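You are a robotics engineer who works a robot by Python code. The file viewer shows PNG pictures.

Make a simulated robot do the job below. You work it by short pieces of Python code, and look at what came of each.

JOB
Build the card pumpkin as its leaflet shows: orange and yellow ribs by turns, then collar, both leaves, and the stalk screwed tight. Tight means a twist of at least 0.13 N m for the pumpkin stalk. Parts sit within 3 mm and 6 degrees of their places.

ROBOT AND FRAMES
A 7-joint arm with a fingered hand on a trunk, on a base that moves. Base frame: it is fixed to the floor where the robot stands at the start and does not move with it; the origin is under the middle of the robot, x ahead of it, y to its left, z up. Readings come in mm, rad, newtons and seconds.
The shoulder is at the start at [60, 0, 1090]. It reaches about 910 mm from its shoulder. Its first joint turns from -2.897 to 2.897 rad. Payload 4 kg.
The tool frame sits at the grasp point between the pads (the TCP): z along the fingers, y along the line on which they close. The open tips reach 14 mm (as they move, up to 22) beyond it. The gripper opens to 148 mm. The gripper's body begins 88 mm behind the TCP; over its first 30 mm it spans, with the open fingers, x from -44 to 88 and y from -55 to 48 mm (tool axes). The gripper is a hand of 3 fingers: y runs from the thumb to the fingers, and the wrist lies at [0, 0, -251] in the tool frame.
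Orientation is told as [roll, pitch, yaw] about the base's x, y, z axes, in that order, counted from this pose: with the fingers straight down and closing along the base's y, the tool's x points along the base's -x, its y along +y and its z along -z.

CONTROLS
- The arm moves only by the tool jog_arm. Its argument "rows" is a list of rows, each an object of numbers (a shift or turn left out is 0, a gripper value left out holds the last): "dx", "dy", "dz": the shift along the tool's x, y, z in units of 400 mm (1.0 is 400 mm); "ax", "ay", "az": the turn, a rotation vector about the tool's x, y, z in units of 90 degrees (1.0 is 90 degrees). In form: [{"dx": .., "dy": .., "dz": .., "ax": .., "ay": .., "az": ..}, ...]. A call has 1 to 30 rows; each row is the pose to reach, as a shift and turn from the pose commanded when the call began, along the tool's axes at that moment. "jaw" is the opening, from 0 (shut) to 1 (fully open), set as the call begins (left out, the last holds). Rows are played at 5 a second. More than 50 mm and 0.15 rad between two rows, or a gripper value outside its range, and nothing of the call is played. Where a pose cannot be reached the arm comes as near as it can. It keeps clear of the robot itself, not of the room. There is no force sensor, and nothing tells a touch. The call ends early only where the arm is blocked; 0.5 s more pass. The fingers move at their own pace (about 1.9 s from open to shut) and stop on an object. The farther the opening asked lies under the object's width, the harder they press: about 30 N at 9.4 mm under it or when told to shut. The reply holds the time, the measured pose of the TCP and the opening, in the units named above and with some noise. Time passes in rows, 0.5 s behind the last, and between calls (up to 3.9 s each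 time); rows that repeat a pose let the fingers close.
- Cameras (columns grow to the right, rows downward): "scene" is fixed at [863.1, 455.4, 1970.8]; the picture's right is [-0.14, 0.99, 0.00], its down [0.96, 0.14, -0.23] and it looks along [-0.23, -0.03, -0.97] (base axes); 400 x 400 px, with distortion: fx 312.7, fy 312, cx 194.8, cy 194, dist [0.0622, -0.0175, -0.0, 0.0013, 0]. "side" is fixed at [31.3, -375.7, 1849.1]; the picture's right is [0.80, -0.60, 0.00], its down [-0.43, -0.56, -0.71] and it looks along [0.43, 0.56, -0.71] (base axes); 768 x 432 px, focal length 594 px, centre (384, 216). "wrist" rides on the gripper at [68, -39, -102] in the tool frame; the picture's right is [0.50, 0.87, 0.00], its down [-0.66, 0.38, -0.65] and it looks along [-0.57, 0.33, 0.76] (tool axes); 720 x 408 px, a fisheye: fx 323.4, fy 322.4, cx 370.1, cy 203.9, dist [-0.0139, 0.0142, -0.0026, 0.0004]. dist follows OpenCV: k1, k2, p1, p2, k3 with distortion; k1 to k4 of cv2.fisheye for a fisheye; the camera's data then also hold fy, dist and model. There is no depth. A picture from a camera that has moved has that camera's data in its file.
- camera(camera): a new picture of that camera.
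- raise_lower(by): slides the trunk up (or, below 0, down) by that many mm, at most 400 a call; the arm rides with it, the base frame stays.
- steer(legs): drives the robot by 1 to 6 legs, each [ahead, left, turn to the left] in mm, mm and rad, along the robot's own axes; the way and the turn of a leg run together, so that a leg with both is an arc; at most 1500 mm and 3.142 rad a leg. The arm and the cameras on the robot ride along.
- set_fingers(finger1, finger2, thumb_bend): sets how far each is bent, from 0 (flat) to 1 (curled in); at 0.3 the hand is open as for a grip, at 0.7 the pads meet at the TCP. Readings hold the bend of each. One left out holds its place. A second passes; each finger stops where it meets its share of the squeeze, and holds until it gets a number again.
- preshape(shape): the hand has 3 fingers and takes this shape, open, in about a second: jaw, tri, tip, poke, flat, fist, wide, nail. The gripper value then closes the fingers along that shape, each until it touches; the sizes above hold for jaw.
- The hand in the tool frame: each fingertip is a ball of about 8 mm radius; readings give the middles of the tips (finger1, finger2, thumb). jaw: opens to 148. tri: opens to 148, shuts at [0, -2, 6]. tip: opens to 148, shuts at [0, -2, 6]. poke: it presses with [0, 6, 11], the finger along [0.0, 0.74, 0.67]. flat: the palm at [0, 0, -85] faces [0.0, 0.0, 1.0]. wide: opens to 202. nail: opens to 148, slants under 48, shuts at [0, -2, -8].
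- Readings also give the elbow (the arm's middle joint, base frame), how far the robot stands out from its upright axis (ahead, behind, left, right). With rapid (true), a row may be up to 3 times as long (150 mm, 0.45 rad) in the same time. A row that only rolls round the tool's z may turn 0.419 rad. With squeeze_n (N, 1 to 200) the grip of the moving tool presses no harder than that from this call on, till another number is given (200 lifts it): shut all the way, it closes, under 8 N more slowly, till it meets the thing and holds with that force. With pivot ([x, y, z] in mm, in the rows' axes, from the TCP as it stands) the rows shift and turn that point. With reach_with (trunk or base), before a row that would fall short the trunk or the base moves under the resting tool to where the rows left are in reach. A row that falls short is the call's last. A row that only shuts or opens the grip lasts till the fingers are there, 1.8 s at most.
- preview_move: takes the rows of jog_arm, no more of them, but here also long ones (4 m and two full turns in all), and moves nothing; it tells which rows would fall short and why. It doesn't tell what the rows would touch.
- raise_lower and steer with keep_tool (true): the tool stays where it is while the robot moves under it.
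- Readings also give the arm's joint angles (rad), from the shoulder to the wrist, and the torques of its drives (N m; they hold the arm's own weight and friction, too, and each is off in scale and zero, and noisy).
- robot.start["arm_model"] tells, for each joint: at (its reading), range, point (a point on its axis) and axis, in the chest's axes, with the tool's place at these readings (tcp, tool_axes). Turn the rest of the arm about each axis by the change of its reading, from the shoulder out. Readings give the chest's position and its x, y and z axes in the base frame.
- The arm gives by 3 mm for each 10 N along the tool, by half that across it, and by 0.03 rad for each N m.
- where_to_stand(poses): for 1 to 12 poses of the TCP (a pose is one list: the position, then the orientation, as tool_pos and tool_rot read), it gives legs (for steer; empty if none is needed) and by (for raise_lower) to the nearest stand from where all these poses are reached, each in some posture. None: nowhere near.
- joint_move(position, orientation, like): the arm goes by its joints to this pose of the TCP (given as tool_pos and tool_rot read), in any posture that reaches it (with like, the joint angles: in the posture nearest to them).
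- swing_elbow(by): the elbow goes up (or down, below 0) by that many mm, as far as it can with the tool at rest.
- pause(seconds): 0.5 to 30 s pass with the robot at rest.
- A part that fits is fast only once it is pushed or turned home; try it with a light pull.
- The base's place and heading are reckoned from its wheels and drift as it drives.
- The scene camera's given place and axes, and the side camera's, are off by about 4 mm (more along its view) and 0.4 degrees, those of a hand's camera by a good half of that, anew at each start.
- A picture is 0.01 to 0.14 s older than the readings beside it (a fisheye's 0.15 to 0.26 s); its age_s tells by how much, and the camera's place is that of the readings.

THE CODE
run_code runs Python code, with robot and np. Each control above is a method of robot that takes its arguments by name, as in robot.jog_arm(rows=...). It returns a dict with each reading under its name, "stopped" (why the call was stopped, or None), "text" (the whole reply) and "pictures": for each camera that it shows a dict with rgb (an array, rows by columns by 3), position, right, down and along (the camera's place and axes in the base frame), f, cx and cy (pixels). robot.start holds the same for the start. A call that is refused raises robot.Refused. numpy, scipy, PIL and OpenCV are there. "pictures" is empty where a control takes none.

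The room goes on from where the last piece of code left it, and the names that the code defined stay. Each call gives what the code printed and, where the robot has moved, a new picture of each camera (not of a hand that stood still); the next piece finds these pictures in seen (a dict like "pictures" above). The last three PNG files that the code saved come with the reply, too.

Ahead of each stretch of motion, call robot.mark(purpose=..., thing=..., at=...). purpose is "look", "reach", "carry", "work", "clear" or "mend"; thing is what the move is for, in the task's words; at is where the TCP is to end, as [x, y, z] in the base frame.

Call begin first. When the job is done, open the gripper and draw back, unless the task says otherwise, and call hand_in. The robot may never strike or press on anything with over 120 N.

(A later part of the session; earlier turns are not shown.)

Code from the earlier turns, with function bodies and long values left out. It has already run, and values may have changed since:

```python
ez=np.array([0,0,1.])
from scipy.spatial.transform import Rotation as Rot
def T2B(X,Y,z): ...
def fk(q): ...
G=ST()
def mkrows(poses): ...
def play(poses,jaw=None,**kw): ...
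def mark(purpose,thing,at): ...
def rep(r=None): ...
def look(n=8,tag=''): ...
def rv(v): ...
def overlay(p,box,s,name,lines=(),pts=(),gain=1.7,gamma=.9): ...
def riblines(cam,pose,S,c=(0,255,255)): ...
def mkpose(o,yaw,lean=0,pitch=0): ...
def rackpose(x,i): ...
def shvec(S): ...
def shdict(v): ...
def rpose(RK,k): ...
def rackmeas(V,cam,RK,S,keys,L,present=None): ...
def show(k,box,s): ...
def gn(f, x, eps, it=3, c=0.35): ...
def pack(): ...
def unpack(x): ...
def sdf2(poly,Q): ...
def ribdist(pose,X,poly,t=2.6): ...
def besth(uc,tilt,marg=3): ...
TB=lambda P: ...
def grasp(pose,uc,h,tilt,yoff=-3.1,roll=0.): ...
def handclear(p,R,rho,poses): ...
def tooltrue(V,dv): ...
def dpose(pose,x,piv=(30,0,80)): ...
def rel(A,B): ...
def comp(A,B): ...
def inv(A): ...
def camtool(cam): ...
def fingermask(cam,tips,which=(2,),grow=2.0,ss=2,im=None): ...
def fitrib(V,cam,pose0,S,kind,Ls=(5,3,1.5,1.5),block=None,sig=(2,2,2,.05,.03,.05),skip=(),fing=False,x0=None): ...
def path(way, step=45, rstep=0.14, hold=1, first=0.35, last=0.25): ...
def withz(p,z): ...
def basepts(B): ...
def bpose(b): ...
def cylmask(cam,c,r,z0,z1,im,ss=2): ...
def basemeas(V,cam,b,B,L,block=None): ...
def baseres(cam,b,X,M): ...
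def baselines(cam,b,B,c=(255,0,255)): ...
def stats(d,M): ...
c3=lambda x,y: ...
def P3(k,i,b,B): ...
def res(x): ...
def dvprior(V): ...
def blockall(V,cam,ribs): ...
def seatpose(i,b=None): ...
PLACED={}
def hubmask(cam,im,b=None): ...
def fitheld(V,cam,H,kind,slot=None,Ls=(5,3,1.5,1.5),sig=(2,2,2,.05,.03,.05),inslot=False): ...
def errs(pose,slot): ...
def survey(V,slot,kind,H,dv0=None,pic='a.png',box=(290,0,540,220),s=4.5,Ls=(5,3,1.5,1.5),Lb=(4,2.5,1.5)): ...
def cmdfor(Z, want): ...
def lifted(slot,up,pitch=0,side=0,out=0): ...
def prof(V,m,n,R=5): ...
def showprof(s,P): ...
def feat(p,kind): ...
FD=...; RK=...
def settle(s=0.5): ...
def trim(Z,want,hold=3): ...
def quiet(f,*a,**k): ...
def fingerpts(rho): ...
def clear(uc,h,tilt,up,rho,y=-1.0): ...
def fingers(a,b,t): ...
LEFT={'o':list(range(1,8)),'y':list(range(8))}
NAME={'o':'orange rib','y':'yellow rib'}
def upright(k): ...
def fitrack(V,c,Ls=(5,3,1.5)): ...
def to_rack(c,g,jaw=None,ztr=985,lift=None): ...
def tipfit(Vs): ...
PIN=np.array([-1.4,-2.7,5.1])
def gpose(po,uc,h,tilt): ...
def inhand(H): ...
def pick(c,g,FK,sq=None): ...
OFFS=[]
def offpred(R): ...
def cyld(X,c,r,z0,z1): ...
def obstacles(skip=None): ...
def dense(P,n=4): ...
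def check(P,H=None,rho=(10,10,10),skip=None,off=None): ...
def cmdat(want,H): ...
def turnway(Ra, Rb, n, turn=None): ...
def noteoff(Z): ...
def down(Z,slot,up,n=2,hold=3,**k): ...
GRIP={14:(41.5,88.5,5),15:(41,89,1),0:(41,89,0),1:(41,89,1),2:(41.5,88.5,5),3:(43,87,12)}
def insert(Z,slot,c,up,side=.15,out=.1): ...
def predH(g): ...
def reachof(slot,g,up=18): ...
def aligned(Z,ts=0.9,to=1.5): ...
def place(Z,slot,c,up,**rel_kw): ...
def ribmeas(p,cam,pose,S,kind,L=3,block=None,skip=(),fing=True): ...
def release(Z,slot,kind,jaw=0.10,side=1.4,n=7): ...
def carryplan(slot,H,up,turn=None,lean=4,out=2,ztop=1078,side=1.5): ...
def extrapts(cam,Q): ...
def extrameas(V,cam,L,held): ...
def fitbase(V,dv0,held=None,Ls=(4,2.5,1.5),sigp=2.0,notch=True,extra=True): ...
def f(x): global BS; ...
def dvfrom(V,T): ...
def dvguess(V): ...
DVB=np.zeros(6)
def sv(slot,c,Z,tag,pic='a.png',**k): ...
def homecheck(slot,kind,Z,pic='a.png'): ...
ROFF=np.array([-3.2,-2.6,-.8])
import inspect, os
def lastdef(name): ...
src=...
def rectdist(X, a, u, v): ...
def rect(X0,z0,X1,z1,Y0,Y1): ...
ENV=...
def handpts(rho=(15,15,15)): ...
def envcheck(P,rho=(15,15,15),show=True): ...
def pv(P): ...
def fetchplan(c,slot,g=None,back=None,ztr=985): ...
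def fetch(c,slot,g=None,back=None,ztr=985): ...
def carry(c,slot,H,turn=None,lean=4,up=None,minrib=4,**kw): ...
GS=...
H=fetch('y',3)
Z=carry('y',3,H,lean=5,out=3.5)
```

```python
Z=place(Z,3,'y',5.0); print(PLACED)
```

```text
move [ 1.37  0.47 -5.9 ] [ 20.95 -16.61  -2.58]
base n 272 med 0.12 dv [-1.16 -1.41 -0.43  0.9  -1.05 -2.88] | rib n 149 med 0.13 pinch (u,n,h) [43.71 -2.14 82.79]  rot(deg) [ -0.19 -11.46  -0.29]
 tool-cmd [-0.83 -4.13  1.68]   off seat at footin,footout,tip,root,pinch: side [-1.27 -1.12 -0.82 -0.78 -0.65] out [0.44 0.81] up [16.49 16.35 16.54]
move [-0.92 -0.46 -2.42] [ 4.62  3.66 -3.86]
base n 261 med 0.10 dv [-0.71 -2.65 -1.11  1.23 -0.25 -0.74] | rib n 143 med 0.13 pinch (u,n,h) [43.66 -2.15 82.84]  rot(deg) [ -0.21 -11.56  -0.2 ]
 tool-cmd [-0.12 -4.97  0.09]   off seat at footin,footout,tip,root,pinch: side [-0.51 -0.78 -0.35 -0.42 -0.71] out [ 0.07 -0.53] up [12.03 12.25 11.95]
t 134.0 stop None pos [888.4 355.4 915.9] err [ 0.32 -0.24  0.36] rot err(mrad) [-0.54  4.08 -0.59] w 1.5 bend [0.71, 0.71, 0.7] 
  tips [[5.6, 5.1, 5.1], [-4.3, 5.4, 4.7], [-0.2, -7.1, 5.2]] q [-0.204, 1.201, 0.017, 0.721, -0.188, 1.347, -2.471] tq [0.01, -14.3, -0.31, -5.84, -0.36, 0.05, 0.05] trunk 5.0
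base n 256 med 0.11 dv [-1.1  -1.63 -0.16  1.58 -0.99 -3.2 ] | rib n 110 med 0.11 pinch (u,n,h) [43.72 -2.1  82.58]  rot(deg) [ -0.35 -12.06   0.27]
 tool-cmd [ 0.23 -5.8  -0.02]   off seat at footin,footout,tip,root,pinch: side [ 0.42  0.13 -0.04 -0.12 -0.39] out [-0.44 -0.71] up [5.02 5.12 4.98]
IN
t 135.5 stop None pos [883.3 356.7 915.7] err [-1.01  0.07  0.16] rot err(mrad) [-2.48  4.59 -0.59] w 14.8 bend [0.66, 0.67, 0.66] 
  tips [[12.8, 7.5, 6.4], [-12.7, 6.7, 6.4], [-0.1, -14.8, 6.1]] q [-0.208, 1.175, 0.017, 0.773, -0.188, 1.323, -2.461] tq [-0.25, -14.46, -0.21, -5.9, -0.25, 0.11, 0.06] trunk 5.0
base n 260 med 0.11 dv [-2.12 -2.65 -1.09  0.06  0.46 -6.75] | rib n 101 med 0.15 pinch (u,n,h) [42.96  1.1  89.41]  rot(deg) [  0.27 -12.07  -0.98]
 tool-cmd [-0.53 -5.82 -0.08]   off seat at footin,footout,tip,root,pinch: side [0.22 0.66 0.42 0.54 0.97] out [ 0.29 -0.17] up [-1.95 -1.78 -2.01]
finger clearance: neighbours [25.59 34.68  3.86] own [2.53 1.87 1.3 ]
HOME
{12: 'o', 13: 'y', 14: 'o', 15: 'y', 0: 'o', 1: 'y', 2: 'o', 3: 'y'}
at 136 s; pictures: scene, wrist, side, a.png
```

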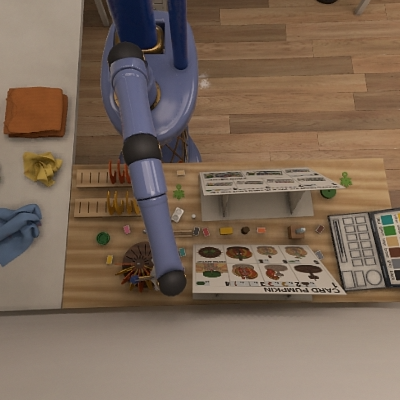

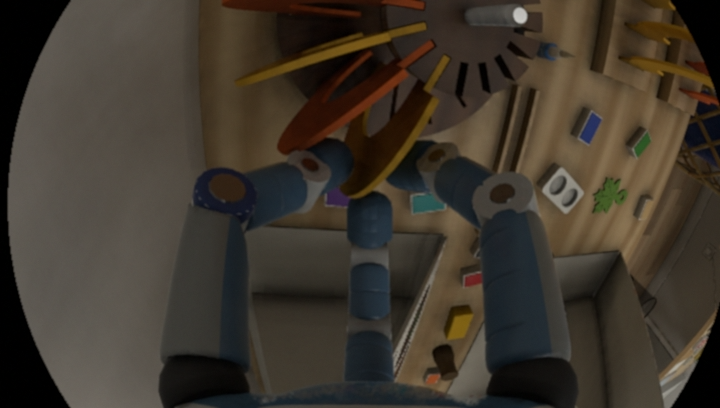

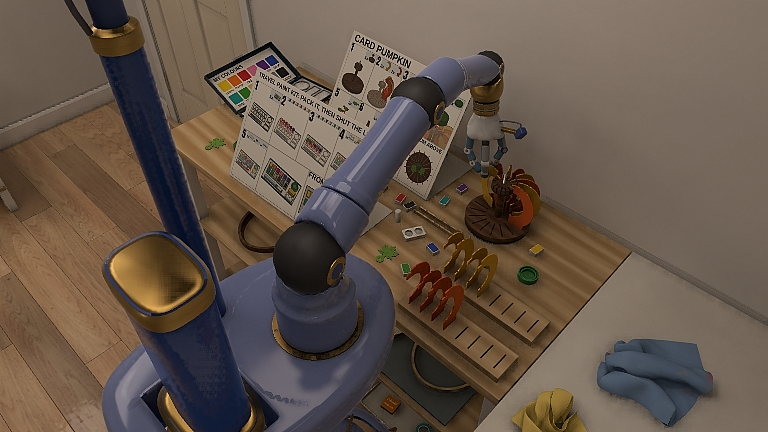

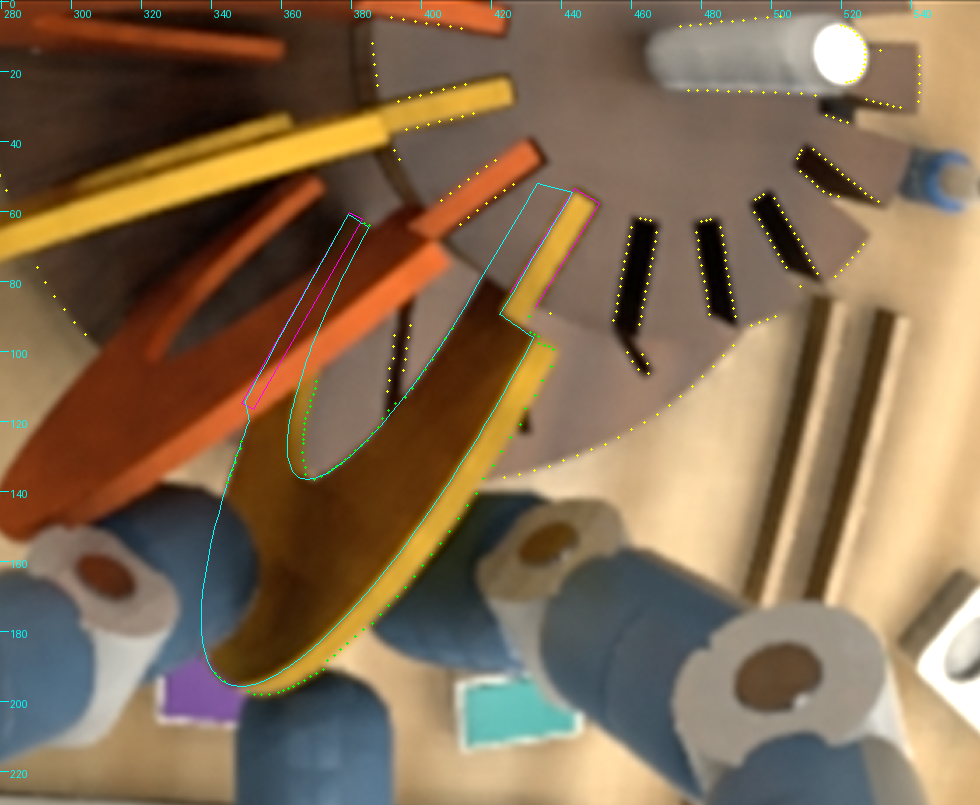

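```python
H=fetch('o',4); Z=carry('o',4,H,turn=1.55,lean=4,out=3.5)
```

```text
rows 17 reach 642 {('hand', 'placed'): (0.1, 916), ('hand', 'hub'): (20.8, 916), ('hand', 'rack'): (9.7, 951)}
room {'pumpkin leaflet': 23, 'paint leaflet': 160, 'wall': 60}
rack fit: own inliers 126 n 380 med 0.16 leans [ 3.02  1.91 -1.42 -1.37] tool-cmd [-3.31  0.05  0.68] [-8.13  0.46 -1.23]
t 141.4 stop None pos [588.8 122.  910.4] err [-1.05 -1.04  2.14] rot err(mrad) [-4.51  2.61 -2.84] w 2.4 bend [0.68, 0.69, 0.69] 
  tips [[9.6, 6.8, 5.8], [-6.8, 5.4, 7.2], [0.5, -10.7, 6.7]] q [0.065, 0.475, -0.257, 2.265, 0.098, 0.621, -1.967] tq [-0.17, -7.5, -0.66, -2.85, -0.03, 0.24, 0.03] trunk 5.0
rows 24 reach 611 {('hand', 'rack'): (10.5, 909), ('hand', 'hub'): (26.5, 931), ('rib', 'rack'): (27.9, 918), ('rib', 'hub'): (6.1, 931), ('hand', 'placed'): (7.7, 931), ('rib', 'placed'): (7.7, 931)}
room {'pumpkin leaflet': 35, 'paint leaflet': 157, 'wall': 88}
t 146.3 stop None pos [859.8 354.5 930.2] err [-0.13 -1.29 -1.07] rot err(mrad) [-0.31 -3.75  4.71] w 2.6 bend [0.71, 0.71, 0.69] 
  tips [[4.7, 4.6, 2.6], [-4.4, 4.0, 5.3], [0.0, -7.4, 5.3]] q [-0.222, 0.986, 0.052, 1.108, -0.295, 1.126, -2.74] tq [0.11, -13.85, 0.05, -5.39, -0.28, 0.04, 0.07] trunk 5.0
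base n 289 med 0.11 dv [ 0.06 -3.   -0.76  0.23  1.06 -5.71] | rib n 147 med 0.14 pinch (u,n,h) [44.18 -1.65 84.63]  rot(deg) [ -0.05 -12.17   1.34]
 tool-cmd [ 2.18 -6.06 -0.21]   off seat at footin,footout,tip,root,pinch: side [-2.09 -3.15 -1.2  -1.49 -2.64] out [-4.77 -3.09] up [19.3  18.68 19.5 ]
at 146 s; pictures: scene, wrist, side, a.png
```

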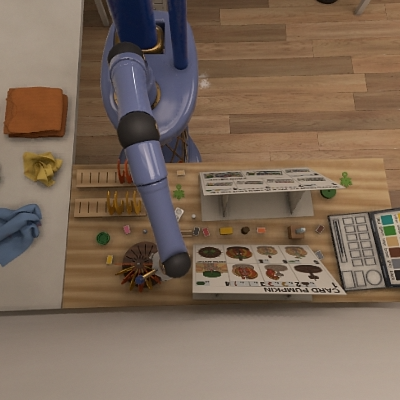

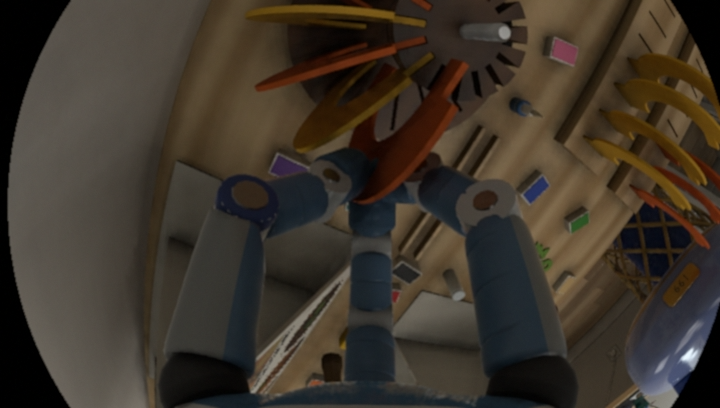

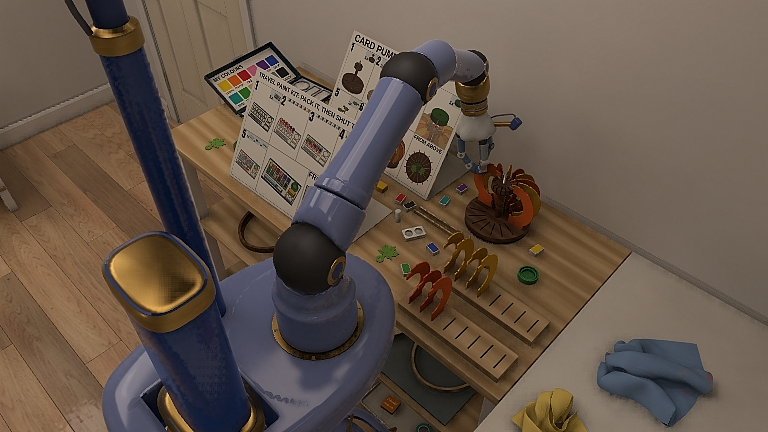

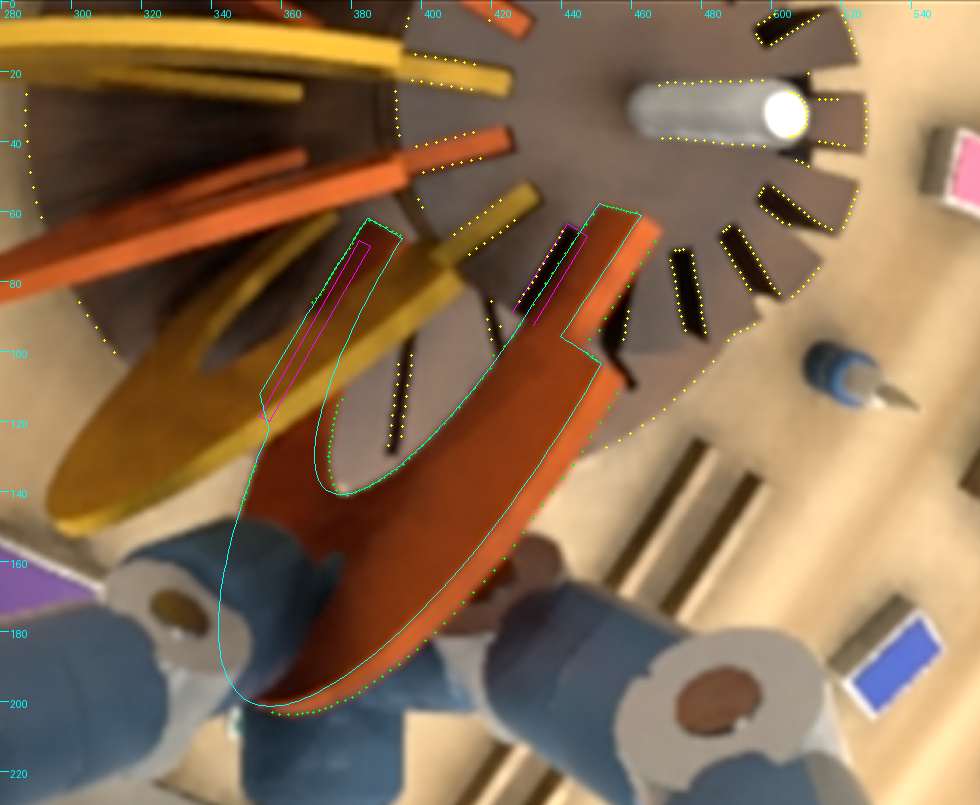

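```python
Z=place(Z,4,'o',5.0); print(PLACED)
for o in OFFS: print(np.round(np.degrees(np.arctan2(-o[0][1,0],-o[0][0,0]))),np.round(o[1],1),np.round(o[2]*1e3,1))
```

```text
move [-3.47  2.79 -4.6 ] [14.69  7.15 26.49]
base n 285 med 0.09 dv [-0.67 -3.86 -0.93  0.28  0.68 -6.94] | rib n 149 med 0.17 pinch (u,n,h) [44.2  -1.72 84.77]  rot(deg) [  0.03 -12.12   1.28]
 tool-cmd [ 2.11 -5.74  0.42]   off seat at footin,footout,tip,root,pinch: side [0.55 0.48 0.52 0.5  0.43] out [0.02 0.38] up [14.64 14.5  14.68]
t 148.7 stop None pos [857.3 357.9 917.8] err [ 0.55 -0.46  0.6 ] rot err(mrad) [ 1.13  0.95 -2.54] w 2.6 bend [0.71, 0.71, 0.69] 
  tips [[5.1, 4.7, 3.2], [-4.4, 4.0, 5.3], [0.0, -7.4, 5.3]] q [-0.211, 1.0, 0.068, 1.122, -0.29, 1.094, -2.761] tq [-0.19, -14.14, 0.03, -5.6, -0.35, -0.08, 0.04] trunk 5.0
base n 269 med 0.10 dv [-0.01 -2.48 -0.83  1.18  1.19 -6.25] | rib n 115 med 0.12 pinch (u,n,h) [44.26 -1.6  84.41]  rot(deg) [ -0.46 -11.95   1.97]
 tool-cmd [ 2.83 -5.06  0.34]   off seat at footin,footout,tip,root,pinch: side [ 0.73  0.1   0.05 -0.11 -0.7 ] out [0.8  0.65] up [5.26 5.31 5.24]
IN
t 150.3 stop None pos [852.3 356.9 915.8] err [-0.72 -0.95 -1.4 ] rot err(mrad) [ 1.44 -0.98 -2.12] w 15.1 bend [0.66, 0.66, 0.66] 
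  tips [[13.2, 7.0, 6.3], [-12.8, 7.4, 6.2], [0.4, -14.9, 6.2]] q [-0.23, 0.983, 0.035, 1.157, -0.262, 1.073, -2.77] tq [-0.29, -13.56, 0.22, -5.68, -0.26, 0.02, 0.07] trunk 5.0
base n 260 med 0.08 dv [  0.04  -3.07  -2.05   0.92   0.31 -11.3 ] | rib n 104 med 0.20 pinch (u,n,h) [45.15  1.56 90.72]  rot(deg) [  0.24 -12.06   0.53]
 tool-cmd [ 1.95 -4.79 -0.56]   off seat at footin,footout,tip,root,pinch: side [0.25 0.52 0.27 0.34 0.62] out [0.54 0.12] up [-2.08 -1.92 -2.14]
finger clearance: neighbours [26.29 36.24  5.91] own [2.71 3.25 0.94]
HOME
{12: 'o', 13: 'y', 14: 'o', 15: 'y', 0: 'o', 1: 'y', 2: 'o', 3: 'y', 4: 'o'}
-81.0 [-2.   1.2  0. ] [0.  3.  2.5]
-38.0 [-2.6 -1.3 -1.4] [-0.7  2.8  1.4]
-15.0 [-2.3 -5.  -0.2] [-6.3  1.8  1.9]
-13.0 [-3.1 -3.4 -1.3] [-6.2 -2.3  2.9]
8.0 [-4.  -2.7  0.3] [-4.  -1.2 -1.3]
30.0 [-0.7 -5.1 -1.5] [ 0.8 -5.   1.2]
53.0 [-2.4 -4.8 -0.6] [-0.1 -6.6  3.5]
75.0 [-1.8 -4.6 -0.6] [2.6 1.4 1.1]
97.0 [ 2.2 -6.1 -0.2] [ 0.8 -5.  -1.3]
at 150 s; pictures: scene, wrist, side, a.png
```

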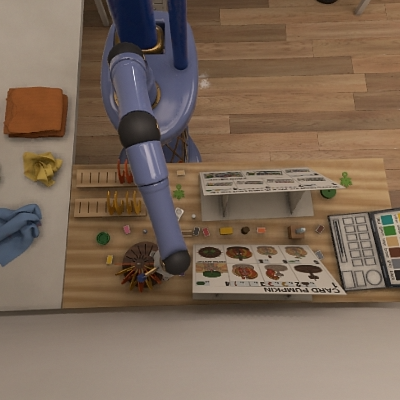

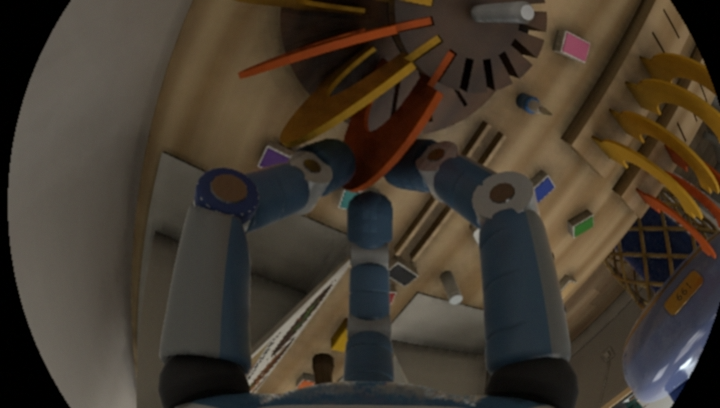

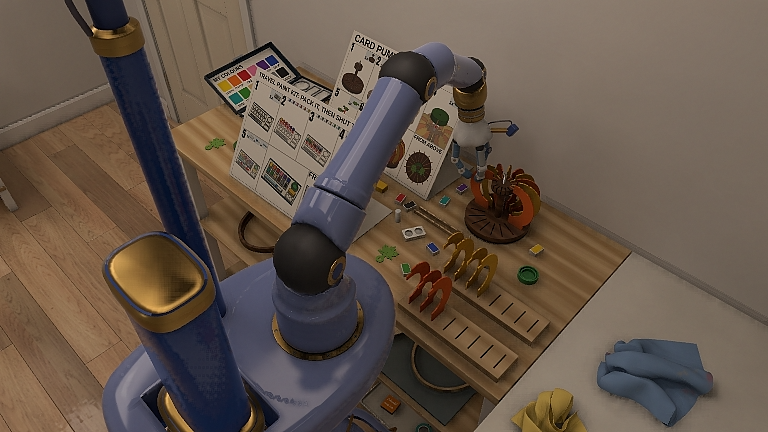

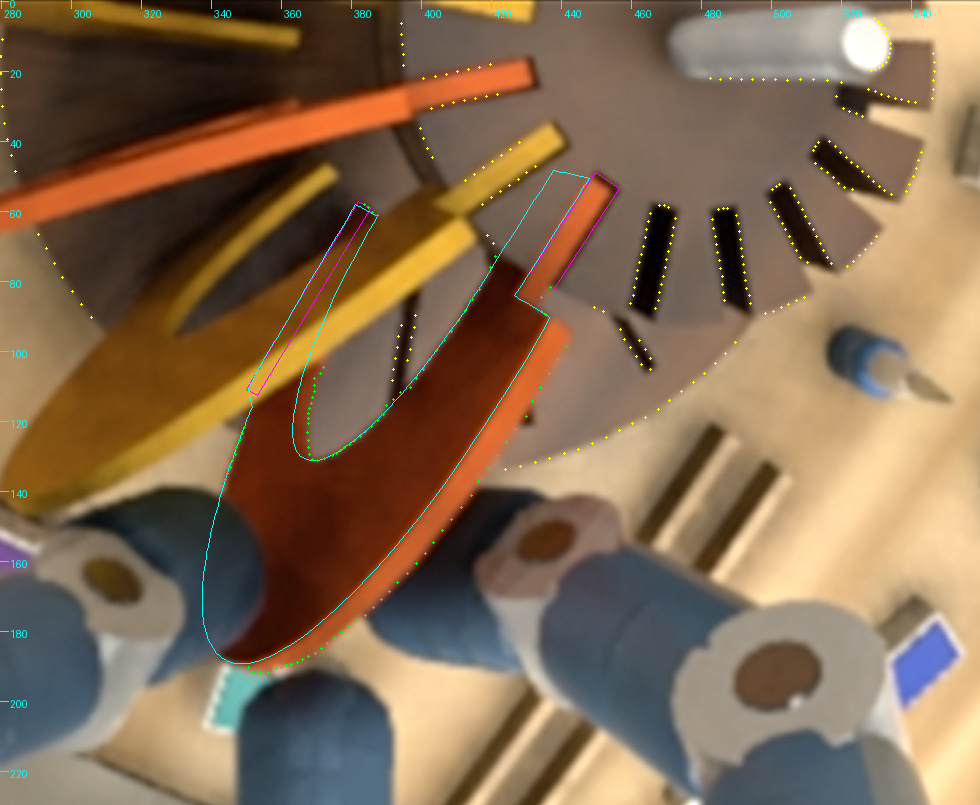

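```python
am=robot.start['arm_model']; print([j['range'] for j in am['joints']] if isinstance(am,dict) and 'joints' in am else am)
print(G.last['text'].split('joints allow')[1][:60])
A=np.vstack([np.c_[o[0],np.eye(3)] for o in OFFS]); y=np.concatenate([o[1] for o in OFFS])
a0=np.array([2.57,-1.12,-.72,-.5,-1.2,-.7]); lam=.25
a1=np.linalg.lstsq(np.vstack([A,lam*np.eye(6)]),np.r_[y,lam*a0],rcond=None)[0]; print(a1,(A@a1-y).reshape(-1,3).round(1).tolist())
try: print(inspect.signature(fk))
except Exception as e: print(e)
print(fk(G.last['joint_angles']) if 'joint_angles' in G.last else G.last.keys())
```

```text
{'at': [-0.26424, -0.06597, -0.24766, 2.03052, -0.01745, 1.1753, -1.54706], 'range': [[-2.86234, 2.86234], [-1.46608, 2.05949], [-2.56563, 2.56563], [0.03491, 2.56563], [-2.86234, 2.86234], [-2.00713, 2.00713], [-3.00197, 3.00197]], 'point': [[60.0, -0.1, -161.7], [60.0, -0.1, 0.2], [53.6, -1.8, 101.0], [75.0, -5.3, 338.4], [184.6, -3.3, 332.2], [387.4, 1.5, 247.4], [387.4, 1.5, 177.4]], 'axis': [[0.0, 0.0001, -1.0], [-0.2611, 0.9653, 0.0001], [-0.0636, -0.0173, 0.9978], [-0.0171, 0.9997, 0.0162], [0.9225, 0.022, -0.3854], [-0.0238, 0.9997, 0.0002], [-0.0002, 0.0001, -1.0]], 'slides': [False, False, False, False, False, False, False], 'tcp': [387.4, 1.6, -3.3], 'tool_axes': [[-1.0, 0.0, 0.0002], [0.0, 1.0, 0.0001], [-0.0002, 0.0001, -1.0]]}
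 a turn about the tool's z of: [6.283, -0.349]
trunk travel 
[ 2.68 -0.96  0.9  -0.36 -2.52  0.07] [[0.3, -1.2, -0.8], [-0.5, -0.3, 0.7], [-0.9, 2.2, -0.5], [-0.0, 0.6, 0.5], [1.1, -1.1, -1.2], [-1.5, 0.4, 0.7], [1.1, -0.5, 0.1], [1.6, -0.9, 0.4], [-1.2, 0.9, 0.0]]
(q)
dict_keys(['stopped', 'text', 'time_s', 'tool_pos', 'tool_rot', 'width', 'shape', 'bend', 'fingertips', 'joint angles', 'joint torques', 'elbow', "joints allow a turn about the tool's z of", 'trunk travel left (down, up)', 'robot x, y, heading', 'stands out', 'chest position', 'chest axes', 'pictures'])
at 150 s; pictures: none, as the robot has not moved
```

```python
src='''
A0=np.array([2.68,-0.96,0.,-0.36,-2.5,-0.5])
def offpred(R):
    w=np.array([np.exp(-(Rot.from_matrix(R@o[0].T).magnitude()/.7)**2) for o in OFFS]); w/=w.sum()+.25
    res=sum(k*(o[1]-o[0]@A0[:3]-A0[3:]) for k,o in zip(w,OFFS))
    return R@A0[:3]+A0[3:]+res,sum(k*o[2] for k,o in zip(w,OFFS))
'''
open('lib29.py','w').write(src); exec(src)
for slot in (5,6):
  for t in (5,15,25,30):
    for name,turn in (('ccw',.4),('cw',-5.8)):
        pT,RT=cmdat(lifted(slot,5),predH(GS[t])); p,R=gpose(upright(('y',4)),*GS[t]); 
        P=[(withz(G.p,1000),G.R),(withz(p,1000),R),(p,R),(withz(p,1062),R)]
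        Rs=turnway(R,RT,6,1.9 if name=='ccw' else -4.3); top=withz(pT,1078)
        P+=[(P[3][0]+(top-P[3][0])*(j+1)/6,Rs[j]) for j in range(6)]+[(pT,RT)]
        print(slot,t,name,robot.preview_move(rows=mkrows(P))['text'][:230].replace('\n',' / '))
```

```text
5 5 ccw every row is in reach / fingertips at the last pose, as now bent (base frame): [[832.0, 330.0, 915.0], [818.0, 351.0, 912.0], [845.0, 352.0, 914.0]]
5 5 cw every row is in reach / fingertips at the last pose, as now bent (base frame): [[832.0, 330.0, 915.0], [818.0, 351.0, 912.0], [845.0, 352.0, 914.0]]
5 15 ccw every row is in reach / fingertips at the last pose, as now bent (base frame): [[831.0, 331.0, 916.0], [818.0, 352.0, 909.0], [844.0, 353.0, 912.0]]
5 15 cw every row is in reach / fingertips at the last pose, as now bent (base frame): [[831.0, 331.0, 916.0], [818.0, 352.0, 909.0], [844.0, 353.0, 912.0]]
5 25 ccw every row is in reach / fingertips at the last pose, as now bent (base frame): [[830.0, 333.0, 917.0], [817.0, 353.0, 905.0], [843.0, 355.0, 911.0]]
5 25 cw every row is in reach / fingertips at the last pose, as now bent (base frame): [[830.0, 333.0, 917.0], [817.0, 353.0, 905.0], [843.0, 355.0, 911.0]]
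5 30 ccw every row is in reach / fingertips at the last pose, as now bent (base frame): [[830.0, 334.0, 918.0], [817.0, 353.0, 904.0], [843.0, 355.0, 911.0]]
5 30 cw every row is in reach / fingertips at the last pose, as now bent (base frame): [[830.0, 334.0, 918.0], [817.0, 353.0, 904.0], [843.0, 355.0, 911.0]]
6 5 ccw every row is in reach / fingertips at the last pose, as now bent (base frame): [[817.0, 312.0, 915.0], [796.0, 326.0, 912.0], [820.0, 337.0, 914.0]]
6 5 cw every row is in reach / fingertips at the last pose, as now bent (base frame): [[817.0, 312.0, 915.0], [796.0, 326.0, 912.0], [820.0, 337.0, 914.0]]
6 15 ccw every row is in reach / fingertips at the last pose, as now bent (base frame): [[815.0, 313.0, 916.0], [795.0, 327.0, 908.0], [819.0, 338.0, 912.0]]
6 15 cw every row is in reach / fingertips at the last pose, as now bent (base frame): [[815.0, 313.0, 916.0], [795.0, 327.0, 908.0], [819.0, 338.0, 912.0]]
6 25 ccw every row is in reach / fingertips at the last pose, as now bent (base frame): [[813.0, 314.0, 917.0], [794.0, 328.0, 905.0], [817.0, 339.0, 911.0]]
6 25 cw every row is in reach / fingertips at the last pose, as now bent (base frame): [[813.0, 314.0, 917.0], [794.0, 328.0, 905.0], [817.0, 339.0, 911.0]]
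6 30 ccw every row is in reach / fingertips at the last pose, as now bent (base frame): [[813.0, 315.0, 917.0], [794.0, 327.0, 904.0], [817.0, 339.0, 911.0]]
6 30 cw every row is in reach / fingertips at the last pose, as now bent (base frame): [[813.0, 315.0, 917.0], [794.0, 327.0, 904.0], [817.0, 339.0, 911.0]]
at 150 s; pictures: scene, wrist, side
```

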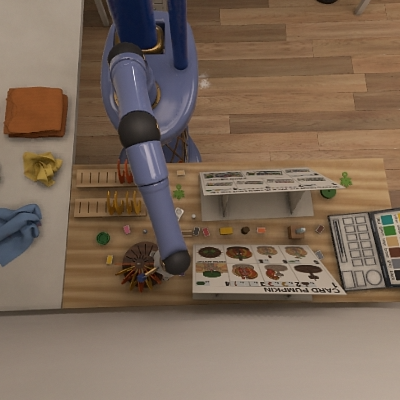

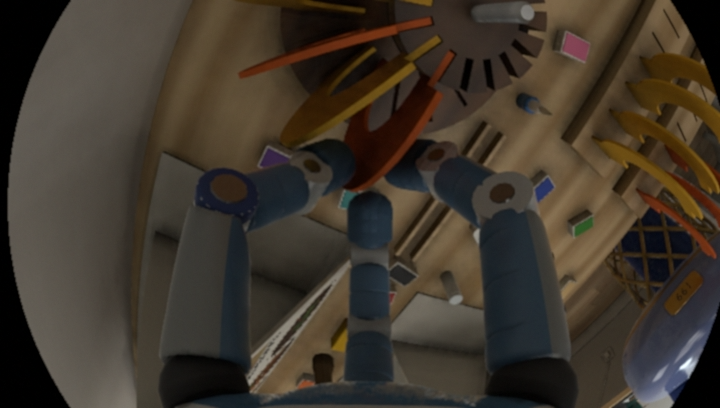

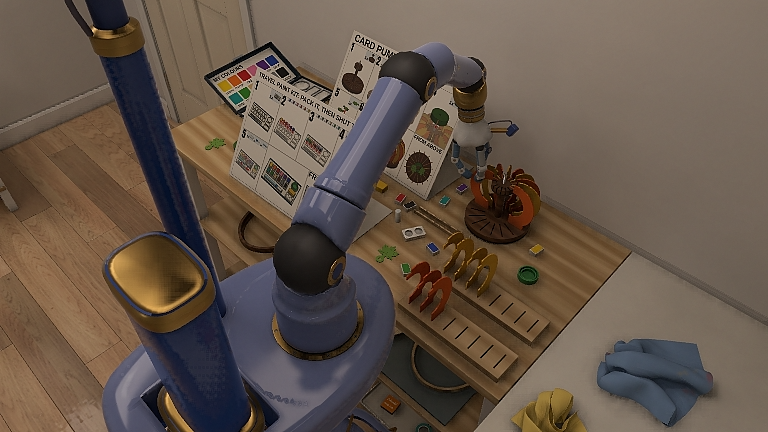

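```python
src='''
from scipy.optimize import least_squares
AM=robot.start['arm_model']
def fk2(q,r=None):
    r=r or G.last; pts=np.array(AM['point'],float); axs=np.array(AM['axis'],float); R=np.eye(3); t=np.zeros(3); J=[]
    for i in range(7):
        a=R@axs[i]; p=R@pts[i]+t; J.append(p); Q=rv(a/np.linalg.norm(a)*(q[i]-AM['at'][i])); R=Q@R; t=Q@(t-p)+p
    C=np.array(r['chest axes']).T; c=np.array(r['chest position'])
    return c+C@(R@np.array(AM['tcp'])+t),C@R@np.array(AM['tool_axes']).T,np.array([c+C@j for j in J])
def ik2(p,R,q0,q3=None):
    def f(q):
        a,B,J=fk2(q); return np.r_[a-p,300*Rot.from_matrix(B@R.T).as_rotvec(),[100*(q[2]-q3)] if q3 is not None else .5*(q-q0)]
    s=least_squares(f,q0); return s.x,np.abs(s.fun[:6]).max()
'''
open('lib30.py','w').write(src); exec(src)
q0=np.array(G.last['joint angles']); print(fk2(q0)[0],G.last['tool_pos'])
for slot,t in ((5,5),(5,15),(5,25),(6,15),(7,15)):
    pT,RT=cmdat(lifted(slot,5),predH(GS[t])); q=q0.copy(); q[6]-=.35*(slot-4)
    for q3 in (-.6,-.3,0,.3,.6):
        s,e=ik2(pT,RT,q,q3); print(slot,t,q3,s.round(2),'q7+2pi %.2f'%(s[6]+2*np.pi),'elbow',fk2(s)[2][3].round(),round(e,2))
```

```text
[852.24 355.79 916.71] [852.3, 356.9, 915.8]
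5 5 -0.6 [-0.56  0.94 -0.6   1.39  0.47  0.94 -3.62] q7+2pi 2.66 elbow [ 532.  352. 1322.] 0.0
5 5 -0.3 [-0.39  0.88 -0.3   1.39  0.16  0.89 -3.43] q7+2pi 2.85 elbow [ 546.  313. 1338.] 0.0
5 5 0 [-0.2   0.86  0.    1.39 -0.13  0.89 -3.24] q7+2pi 3.05 elbow [ 561.  273. 1342.] 0.0
5 5 0.3 [-0.01  0.88  0.3   1.39 -0.42  0.93 -3.05] q7+2pi 3.23 elbow [ 575.  234. 1338.] 0.0
5 5 0.6 [ 0.16  0.94  0.6   1.39 -0.7   1.01 -2.89] q7+2pi 3.39 elbow [ 590.  195. 1322.] 0.0
5 15 -0.6 [-0.65  0.95 -0.6   1.42  0.27  0.85 -3.42] q7+2pi 2.87 elbow [ 516.  373. 1321.] 0.0
5 15 -0.3 [-0.47  0.88 -0.3   1.42 -0.06  0.84 -3.2 ] q7+2pi 3.09 elbow [ 534.  333. 1337.] 0.0
5 15 0 [-0.28  0.86  0.    1.42 -0.37  0.87 -3.  ] q7+2pi 3.28 elbow [ 552.  294. 1342.] 0.0
5 15 0.3 [-0.09  0.88  0.3   1.42 -0.64  0.94 -2.83] q7+2pi 3.45 elbow [ 570.  256. 1337.] 0.0
5 15 0.6 [ 0.09  0.95  0.6   1.42 -0.9   1.06 -2.69] q7+2pi 3.59 elbow [ 589.  216. 1321.] 0.0
5 25 -0.6 [-0.74  0.98 -0.6   1.44  0.05  0.82 -3.18] q7+2pi 3.10 elbow [ 503.  394. 1313.] 0.0
5 25 -0.3 [-0.56  0.9  -0.3   1.44 -0.3   0.84 -2.96] q7+2pi 3.33 elbow [ 525.  355. 1330.] 0.0
5 25 0 [-0.36  0.88 -0.    1.44 -0.59  0.91 -2.77] q7+2pi 3.51 elbow [ 546.  316. 1335.] 0.0
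5 25 0.3 [-0.17  0.9   0.3   1.44 -0.85  1.01 -2.63] q7+2pi 3.66 elbow [ 568.  278. 1330.] 0.0
5 25 0.6 [ 0.01  0.98  0.6   1.44 -1.09  1.15 -2.52] q7+2pi 3.77 elbow [ 589.  239. 1313.] 0.0
6 15 -0.6 [-0.68  0.82 -0.6   1.69  0.32  0.61 -3.9 ] q7+2pi 2.39 elbow [ 496.  360. 1356.] 0.0
6 15 -0.3 [-0.47  0.75 -0.3   1.69 -0.07  0.59 -3.6 ] q7+2pi 2.68 elbow [ 514.  317. 1372.] 0.0
6 15 0 [-0.25  0.73 -0.    1.69 -0.42  0.63 -3.34] q7+2pi 2.95 elbow [ 531.  275. 1376.] 0.0
6 15 0.3 [-0.03  0.75  0.3   1.69 -0.71  0.71 -3.13] q7+2pi 3.16 elbow [ 548.  234. 1372.] 0.0
6 15 0.6 [ 0.18  0.82  0.6   1.69 -0.98  0.84 -2.97] q7+2pi 3.32 elbow [ 567.  191. 1356.] 0.0
7 15 -0.6 [-0.63  0.73 -0.6   1.86  0.54  0.46 -4.57] q7+2pi 1.71 elbow [ 491.  337. 1379.] 0.0
7 15 -0.3 [-0.4   0.66 -0.3   1.86  0.08  0.4  -4.19] q7+2pi 2.09 elbow [ 505.  291. 1393.] 0.0
7 15 0 [-0.17  0.64  0.    1.86 -0.37  0.43 -3.82] q7+2pi 2.46 elbow [ 519.  249. 1397.] 0.0
7 15 0.3 [ 0.07  0.66  0.3   1.86 -0.73  0.51 -3.54] q7+2pi 2.75 elbow [ 533.  207. 1393.] 0.0
7 15 0.6 [ 0.3   0.73  0.6   1.86 -1.02  0.63 -3.34] q7+2pi 2.95 elbow [ 548.  162. 1379.] 0.0
at 150 s; pictures: none, as the robot has not moved
```

```python
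GRIP.update({5:GS[25],6:(42,88,8),7:GS[12]})
H=fetch('y',5,back=-1.55); Z=carry('y',5,H,turn=1.95,lean=3,out=3.5)
```

```text
rows 20 reach 596 {('hand', 'placed'): (-0.3, 929), ('hand', 'hub'): (22.0, 918), ('hand', 'rack'): (13.0, 951)}
room {'pumpkin leaflet': 34, 'paint leaflet': 156, 'wall': 93}
rack fit: own inliers 120 n 353 med 0.16 leans [ 2.09 -1.36  1.88 -1.37] tool-cmd [-0.64 -1.81  0.04] [-1.27 -0.58  3.78]
t 156.7 stop None pos [704.  140.1 906. ] err [ 0.02 -1.75 -1.84] rot err(mrad) [-1.07 -1.89 -0.59] w 2.3 bend [0.7, 0.69, 0.68] 
  tips [[6.2, 3.7, 7.3], [-8.5, 4.9, 5.6], [-0.4, -12.1, 6.9]] q [-0.007, 0.833, -0.283, 1.613, 0.12, 1.148, -1.88] tq [-0.14, -11.25, -1.4, -3.76, -0.16, 0.37, 0.09] trunk 5.0
rows 26 reach 563 {('hand', 'rack'): (4.3, 910), ('hand', 'hub'): (31.3, 930), ('rib', 'rack'): (21.8, 1034), ('rib', 'hub'): (6.0, 930), ('hand', 'placed'): (9.4, 930), ('rib', 'placed'): (7.5, 930)}
room {'pumpkin leaflet': 51, 'paint leaflet': 93, 'wall': 117}
t 162.1 stop None pos [829.4 349.1 927.4] err [ 0.26 -0.22 -1.91] rot err(mrad) [ 4.16  3.31 -0.32] w 1.1 bend [0.71, 0.71, 0.69] 
  tips [[5.0, 4.0, 5.1], [-4.0, 4.7, 3.9], [-0.7, -8.3, 5.0]] q [-0.358, 0.855, 0.002, 1.445, -0.579, 0.918, -2.791] tq [-0.06, -12.73, -0.45, -5.09, -0.42, 0.13, 0.03] trunk 5.0
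base n 311 med 0.09 dv [  0.45  -2.63  -0.35   0.71   1.21 -11.48] | rib n 148 med 0.12 pinch (u,n,h) [43.11 -1.11 83.9 ]  rot(deg) [ -0.66 -24.64  -1.62]
 tool-cmd [ 3.69 -3.96 -0.27]   off seat at footin,footout,tip,root,pinch: side [-1.88 -1.11 -4.06 -3.85 -2.89] out [-0.2   1.69] up [18.19 17.5  18.4 ]
at 162 s; pictures: scene, wrist, side, a.png
```

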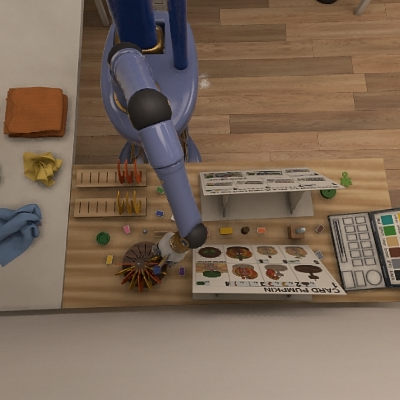

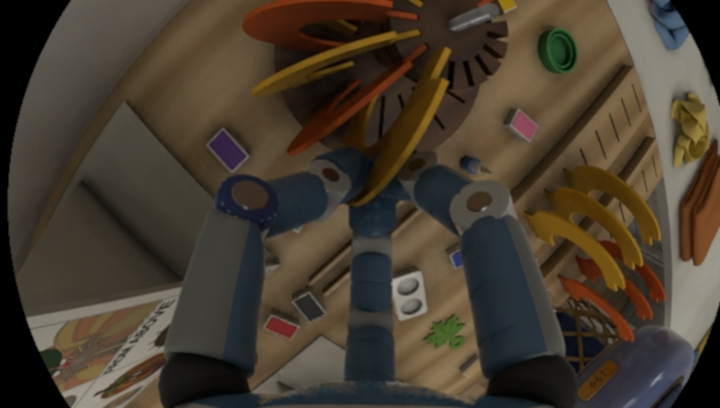

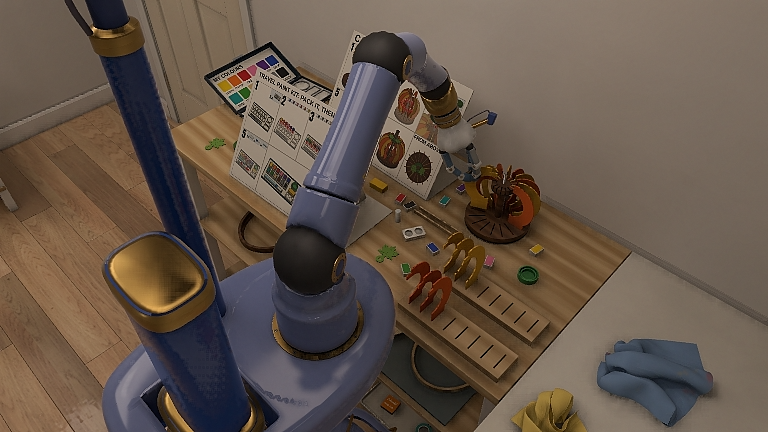

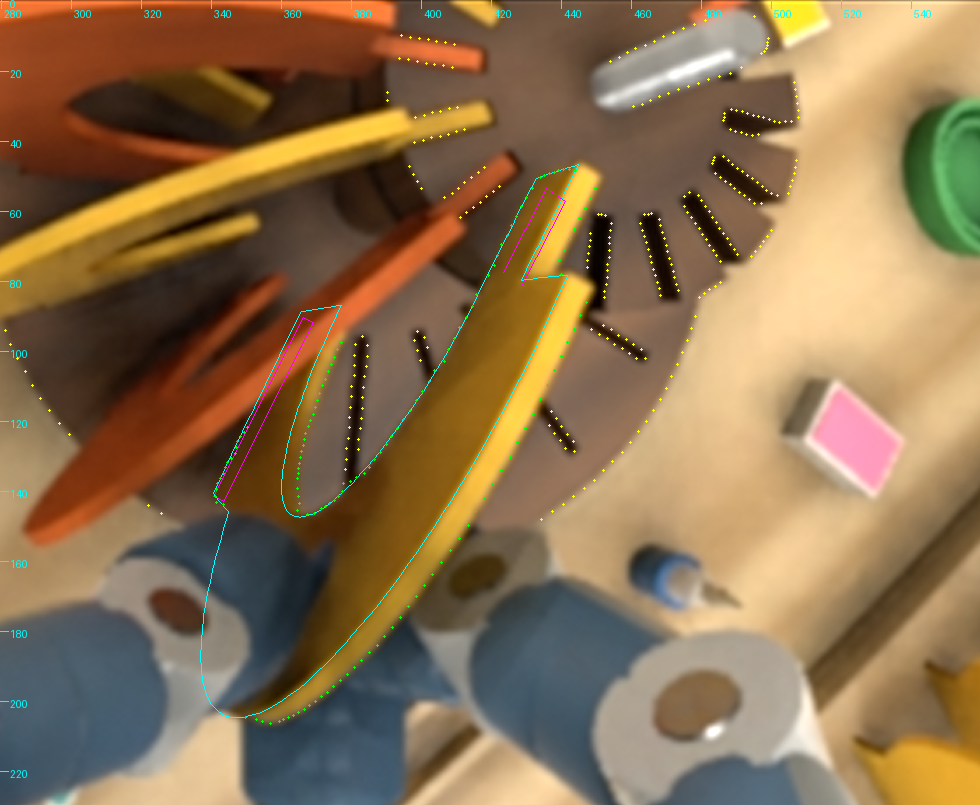

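```python
src='''
def release(Z,slot,kind,jaw=0.10,side=0.8,n=7):
    sp=seatpose(slot); T=Z['T']; now=sp[1][:,1]@(T[0]+T[1]@PIN-sp[0]); d=(side-now)*sp[1][:,1]; p0=G.p.copy(); mark('clear',NAME[kind],p0+d+60*ez)
    print('release shift %.1f'%(side-now))
    play([(p0+d*min(1,f),G.R) for f in np.r_[.35,.75,[1]*(n-2)]],jaw=jaw); rep(); return homecheck(slot,kind,Z)
'''
open('lib31.py','w').write(src); exec(src)
Z=place(Z,5,'y',5.0); print(PLACED)
```

```text
move [-1.78 -2.68 -3.46] [ 24.16  -6.73 -19.23]
base n 303 med 0.08 dv [ 2.22 -2.8  -1.87 -0.11  1.13 -9.51] | rib n 155 med 0.14 pinch (u,n,h) [43.12 -1.19 84.06]  rot(deg) [ -0.71 -24.65  -1.65]
 tool-cmd [ 4.45 -3.6  -0.36]   off seat at footin,footout,tip,root,pinch: side [-0.39 -0.29 -0.88 -0.86 -0.71] out [-0.36  0.06] up [13.88 13.73 13.94]
t 164.5 stop None pos [826.6 346.8 916.1] err [ 0.01  0.52 -1.05] rot err(mrad) [ 1.84  6.24 -1.83] w 1.1 bend [0.71, 0.71, 0.69] 
  tips [[5.0, 4.0, 5.1], [-4.0, 4.7, 3.9], [-0.7, -8.3, 5.0]] q [-0.347, 0.862, 0.002, 1.47, -0.571, 0.878, -2.761] tq [-0.14, -12.58, -0.19, -4.88, -0.43, 0.19, 0.05] trunk 5.0
base n 298 med 0.09 dv [  0.95  -2.81  -1.31   0.86   0.81 -10.65] | rib n 125 med 0.12 pinch (u,n,h) [43.32 -1.4  84.47]  rot(deg) [ -0.4  -24.57  -2.23]
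 tool-cmd [ 3.77 -3.3   0.01]   off seat at footin,footout,tip,root,pinch: side [0.35 0.52 0.57 0.62 0.78] out [0.7  0.48] up [4.87 4.96 4.85]
IN
release shift 1.4
t 166.9 stop None pos [824.8 344.3 917. ] err [-0.57 -1.27 -0.15] rot err(mrad) [ 1.84  6.24 -1.83] w 15.6 bend [0.66, 0.66, 0.66] 
  tips [[13.6, 7.0, 6.1], [-13.1, 8.3, 5.8], [-0.1, -14.9, 6.4]] q [-0.347, 0.857, 0.002, 1.478, -0.572, 0.874, -2.759] tq [-0.06, -12.48, -0.43, -4.81, -0.41, 0.12, 0.07] trunk 5.0
base n 288 med 0.09 dv [  0.84  -3.05  -0.9    1.34   1.59 -10.86] | rib n 110 med 0.14 pinch (u,n,h) [42.84  0.59 91.89]  rot(deg) [ -0.3  -24.44  -2.59]
 tool-cmd [ 3.42 -3.58  0.41]   off seat at footin,footout,tip,root,pinch: side [-0.06  0.34  0.1   0.2   0.61] out [0.82 0.93] up [-2.01 -2.05 -2.  ]
finger clearance: neighbours [26.03 34.51  5.68] own [2.62 1.53 1.9 ]
HOME
{12: 'o', 13: 'y', 14: 'o', 15: 'y', 0: 'o', 1: 'y', 2: 'o', 3: 'y', 4: 'o', 5: 'y'}
at 167 s; pictures: scene, wrist, side, a.png
```

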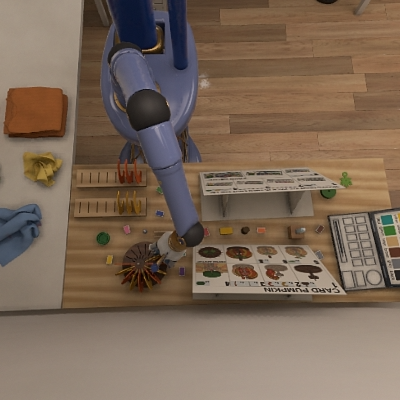

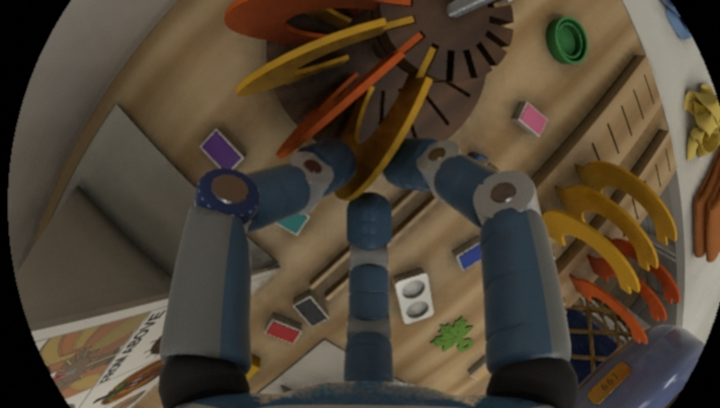

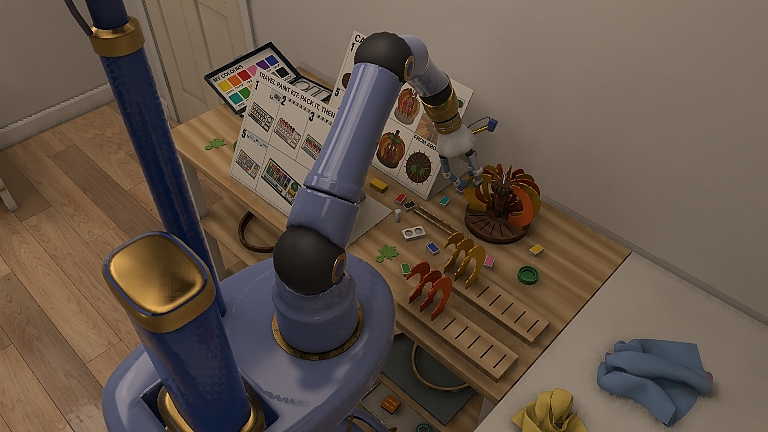

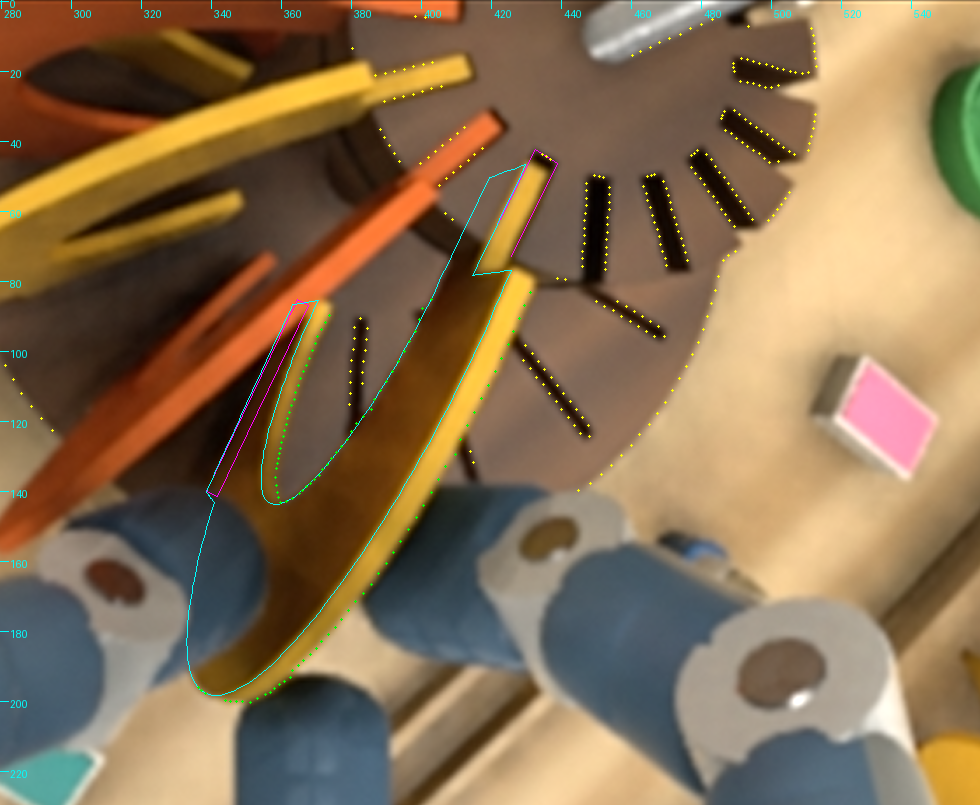

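```python
print(DVB); DVB=DVB+np.array([1,-1.2,0,0,0,-.009])
H=fetch('o',6,back=-1.95); Z=carry('o',6,H,turn=-3.95,lean=3,out=3.5,side=2.5)
```

```text
[0. 0. 0. 0. 0. 0.]
rows 22 reach 538 {('hand', 'placed'): (0.7, 918), ('hand', 'hub'): (26.7, 918), ('hand', 'rack'): (9.4, 952)}
room {'pumpkin leaflet': 55, 'paint leaflet': 88, 'wall': 123}
rack fit: own inliers 132 n 328 med 0.18 leans [ 1.8  -1.51 -1.42] tool-cmd [-2.12 -1.37 -0.29] [-7.56  0.61 -2.45]
t 173.8 stop None pos [584.4 154.1 909.4] err [ 1.77  0.19 -0.8 ] rot err(mrad) [-2.22  4.86 -2.07] w 3.0 bend [0.7, 0.71, 0.69] 
  tips [[7.7, 5.7, 5.1], [-4.2, 4.3, 5.0], [0.1, -9.3, 5.9]] q [-0.024, 0.419, -0.267, 2.36, 0.162, 0.522, -1.95] tq [-0.11, -6.77, -0.61, -2.85, -0.02, 0.08, 0.08] trunk 5.0
rows 40 reach 530 {('hand', 'rack'): (3.6, 911), ('hand', 'hub'): (24.6, 932), ('rib', 'rack'): (18.7, 1053), ('rib', 'hub'): (6.1, 932), ('rib', 'placed'): (7.5, 932), ('hand', 'placed'): (7.2, 932)}
room {'pumpkin leaflet': 80, 'paint leaflet': 123, 'wall': 119}
t 182.3 stop None pos [809.4 324.1 932.7] err [ 0.31 -1.57  0.34] rot err(mrad) [4.63 0.94 1.8 ] w 3.0 bend [0.71, 0.71, 0.69] 
  tips [[5.7, 4.5, 4.3], [-3.7, 3.4, 5.6], [0.2, -7.5, 5.1]] q [-0.639, 0.827, -0.653, 1.621, 0.489, 0.775, 2.199] tq [-0.34, -11.44, -3.08, -4.43, -0.07, -0.26, 0.06] trunk 5.0
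base n 264 med 0.10 dv [ 0.83 -3.56 -0.82 -0.58  1.21 -9.91] | rib n 144 med 0.16 pinch (u,n,h) [42.31 -1.88 84.89]  rot(deg) [-1.33 -8.92 -0.7 ]
 tool-cmd [ 3.68 -3.3  -0.61]   off seat at footin,footout,tip,root,pinch: side [ 1.23  1.51 -1.05 -0.98 -0.52] out [-0.29 -0.37] up [19.1  19.13 19.06]
at 182 s; pictures: scene, wrist, side, a.png
```

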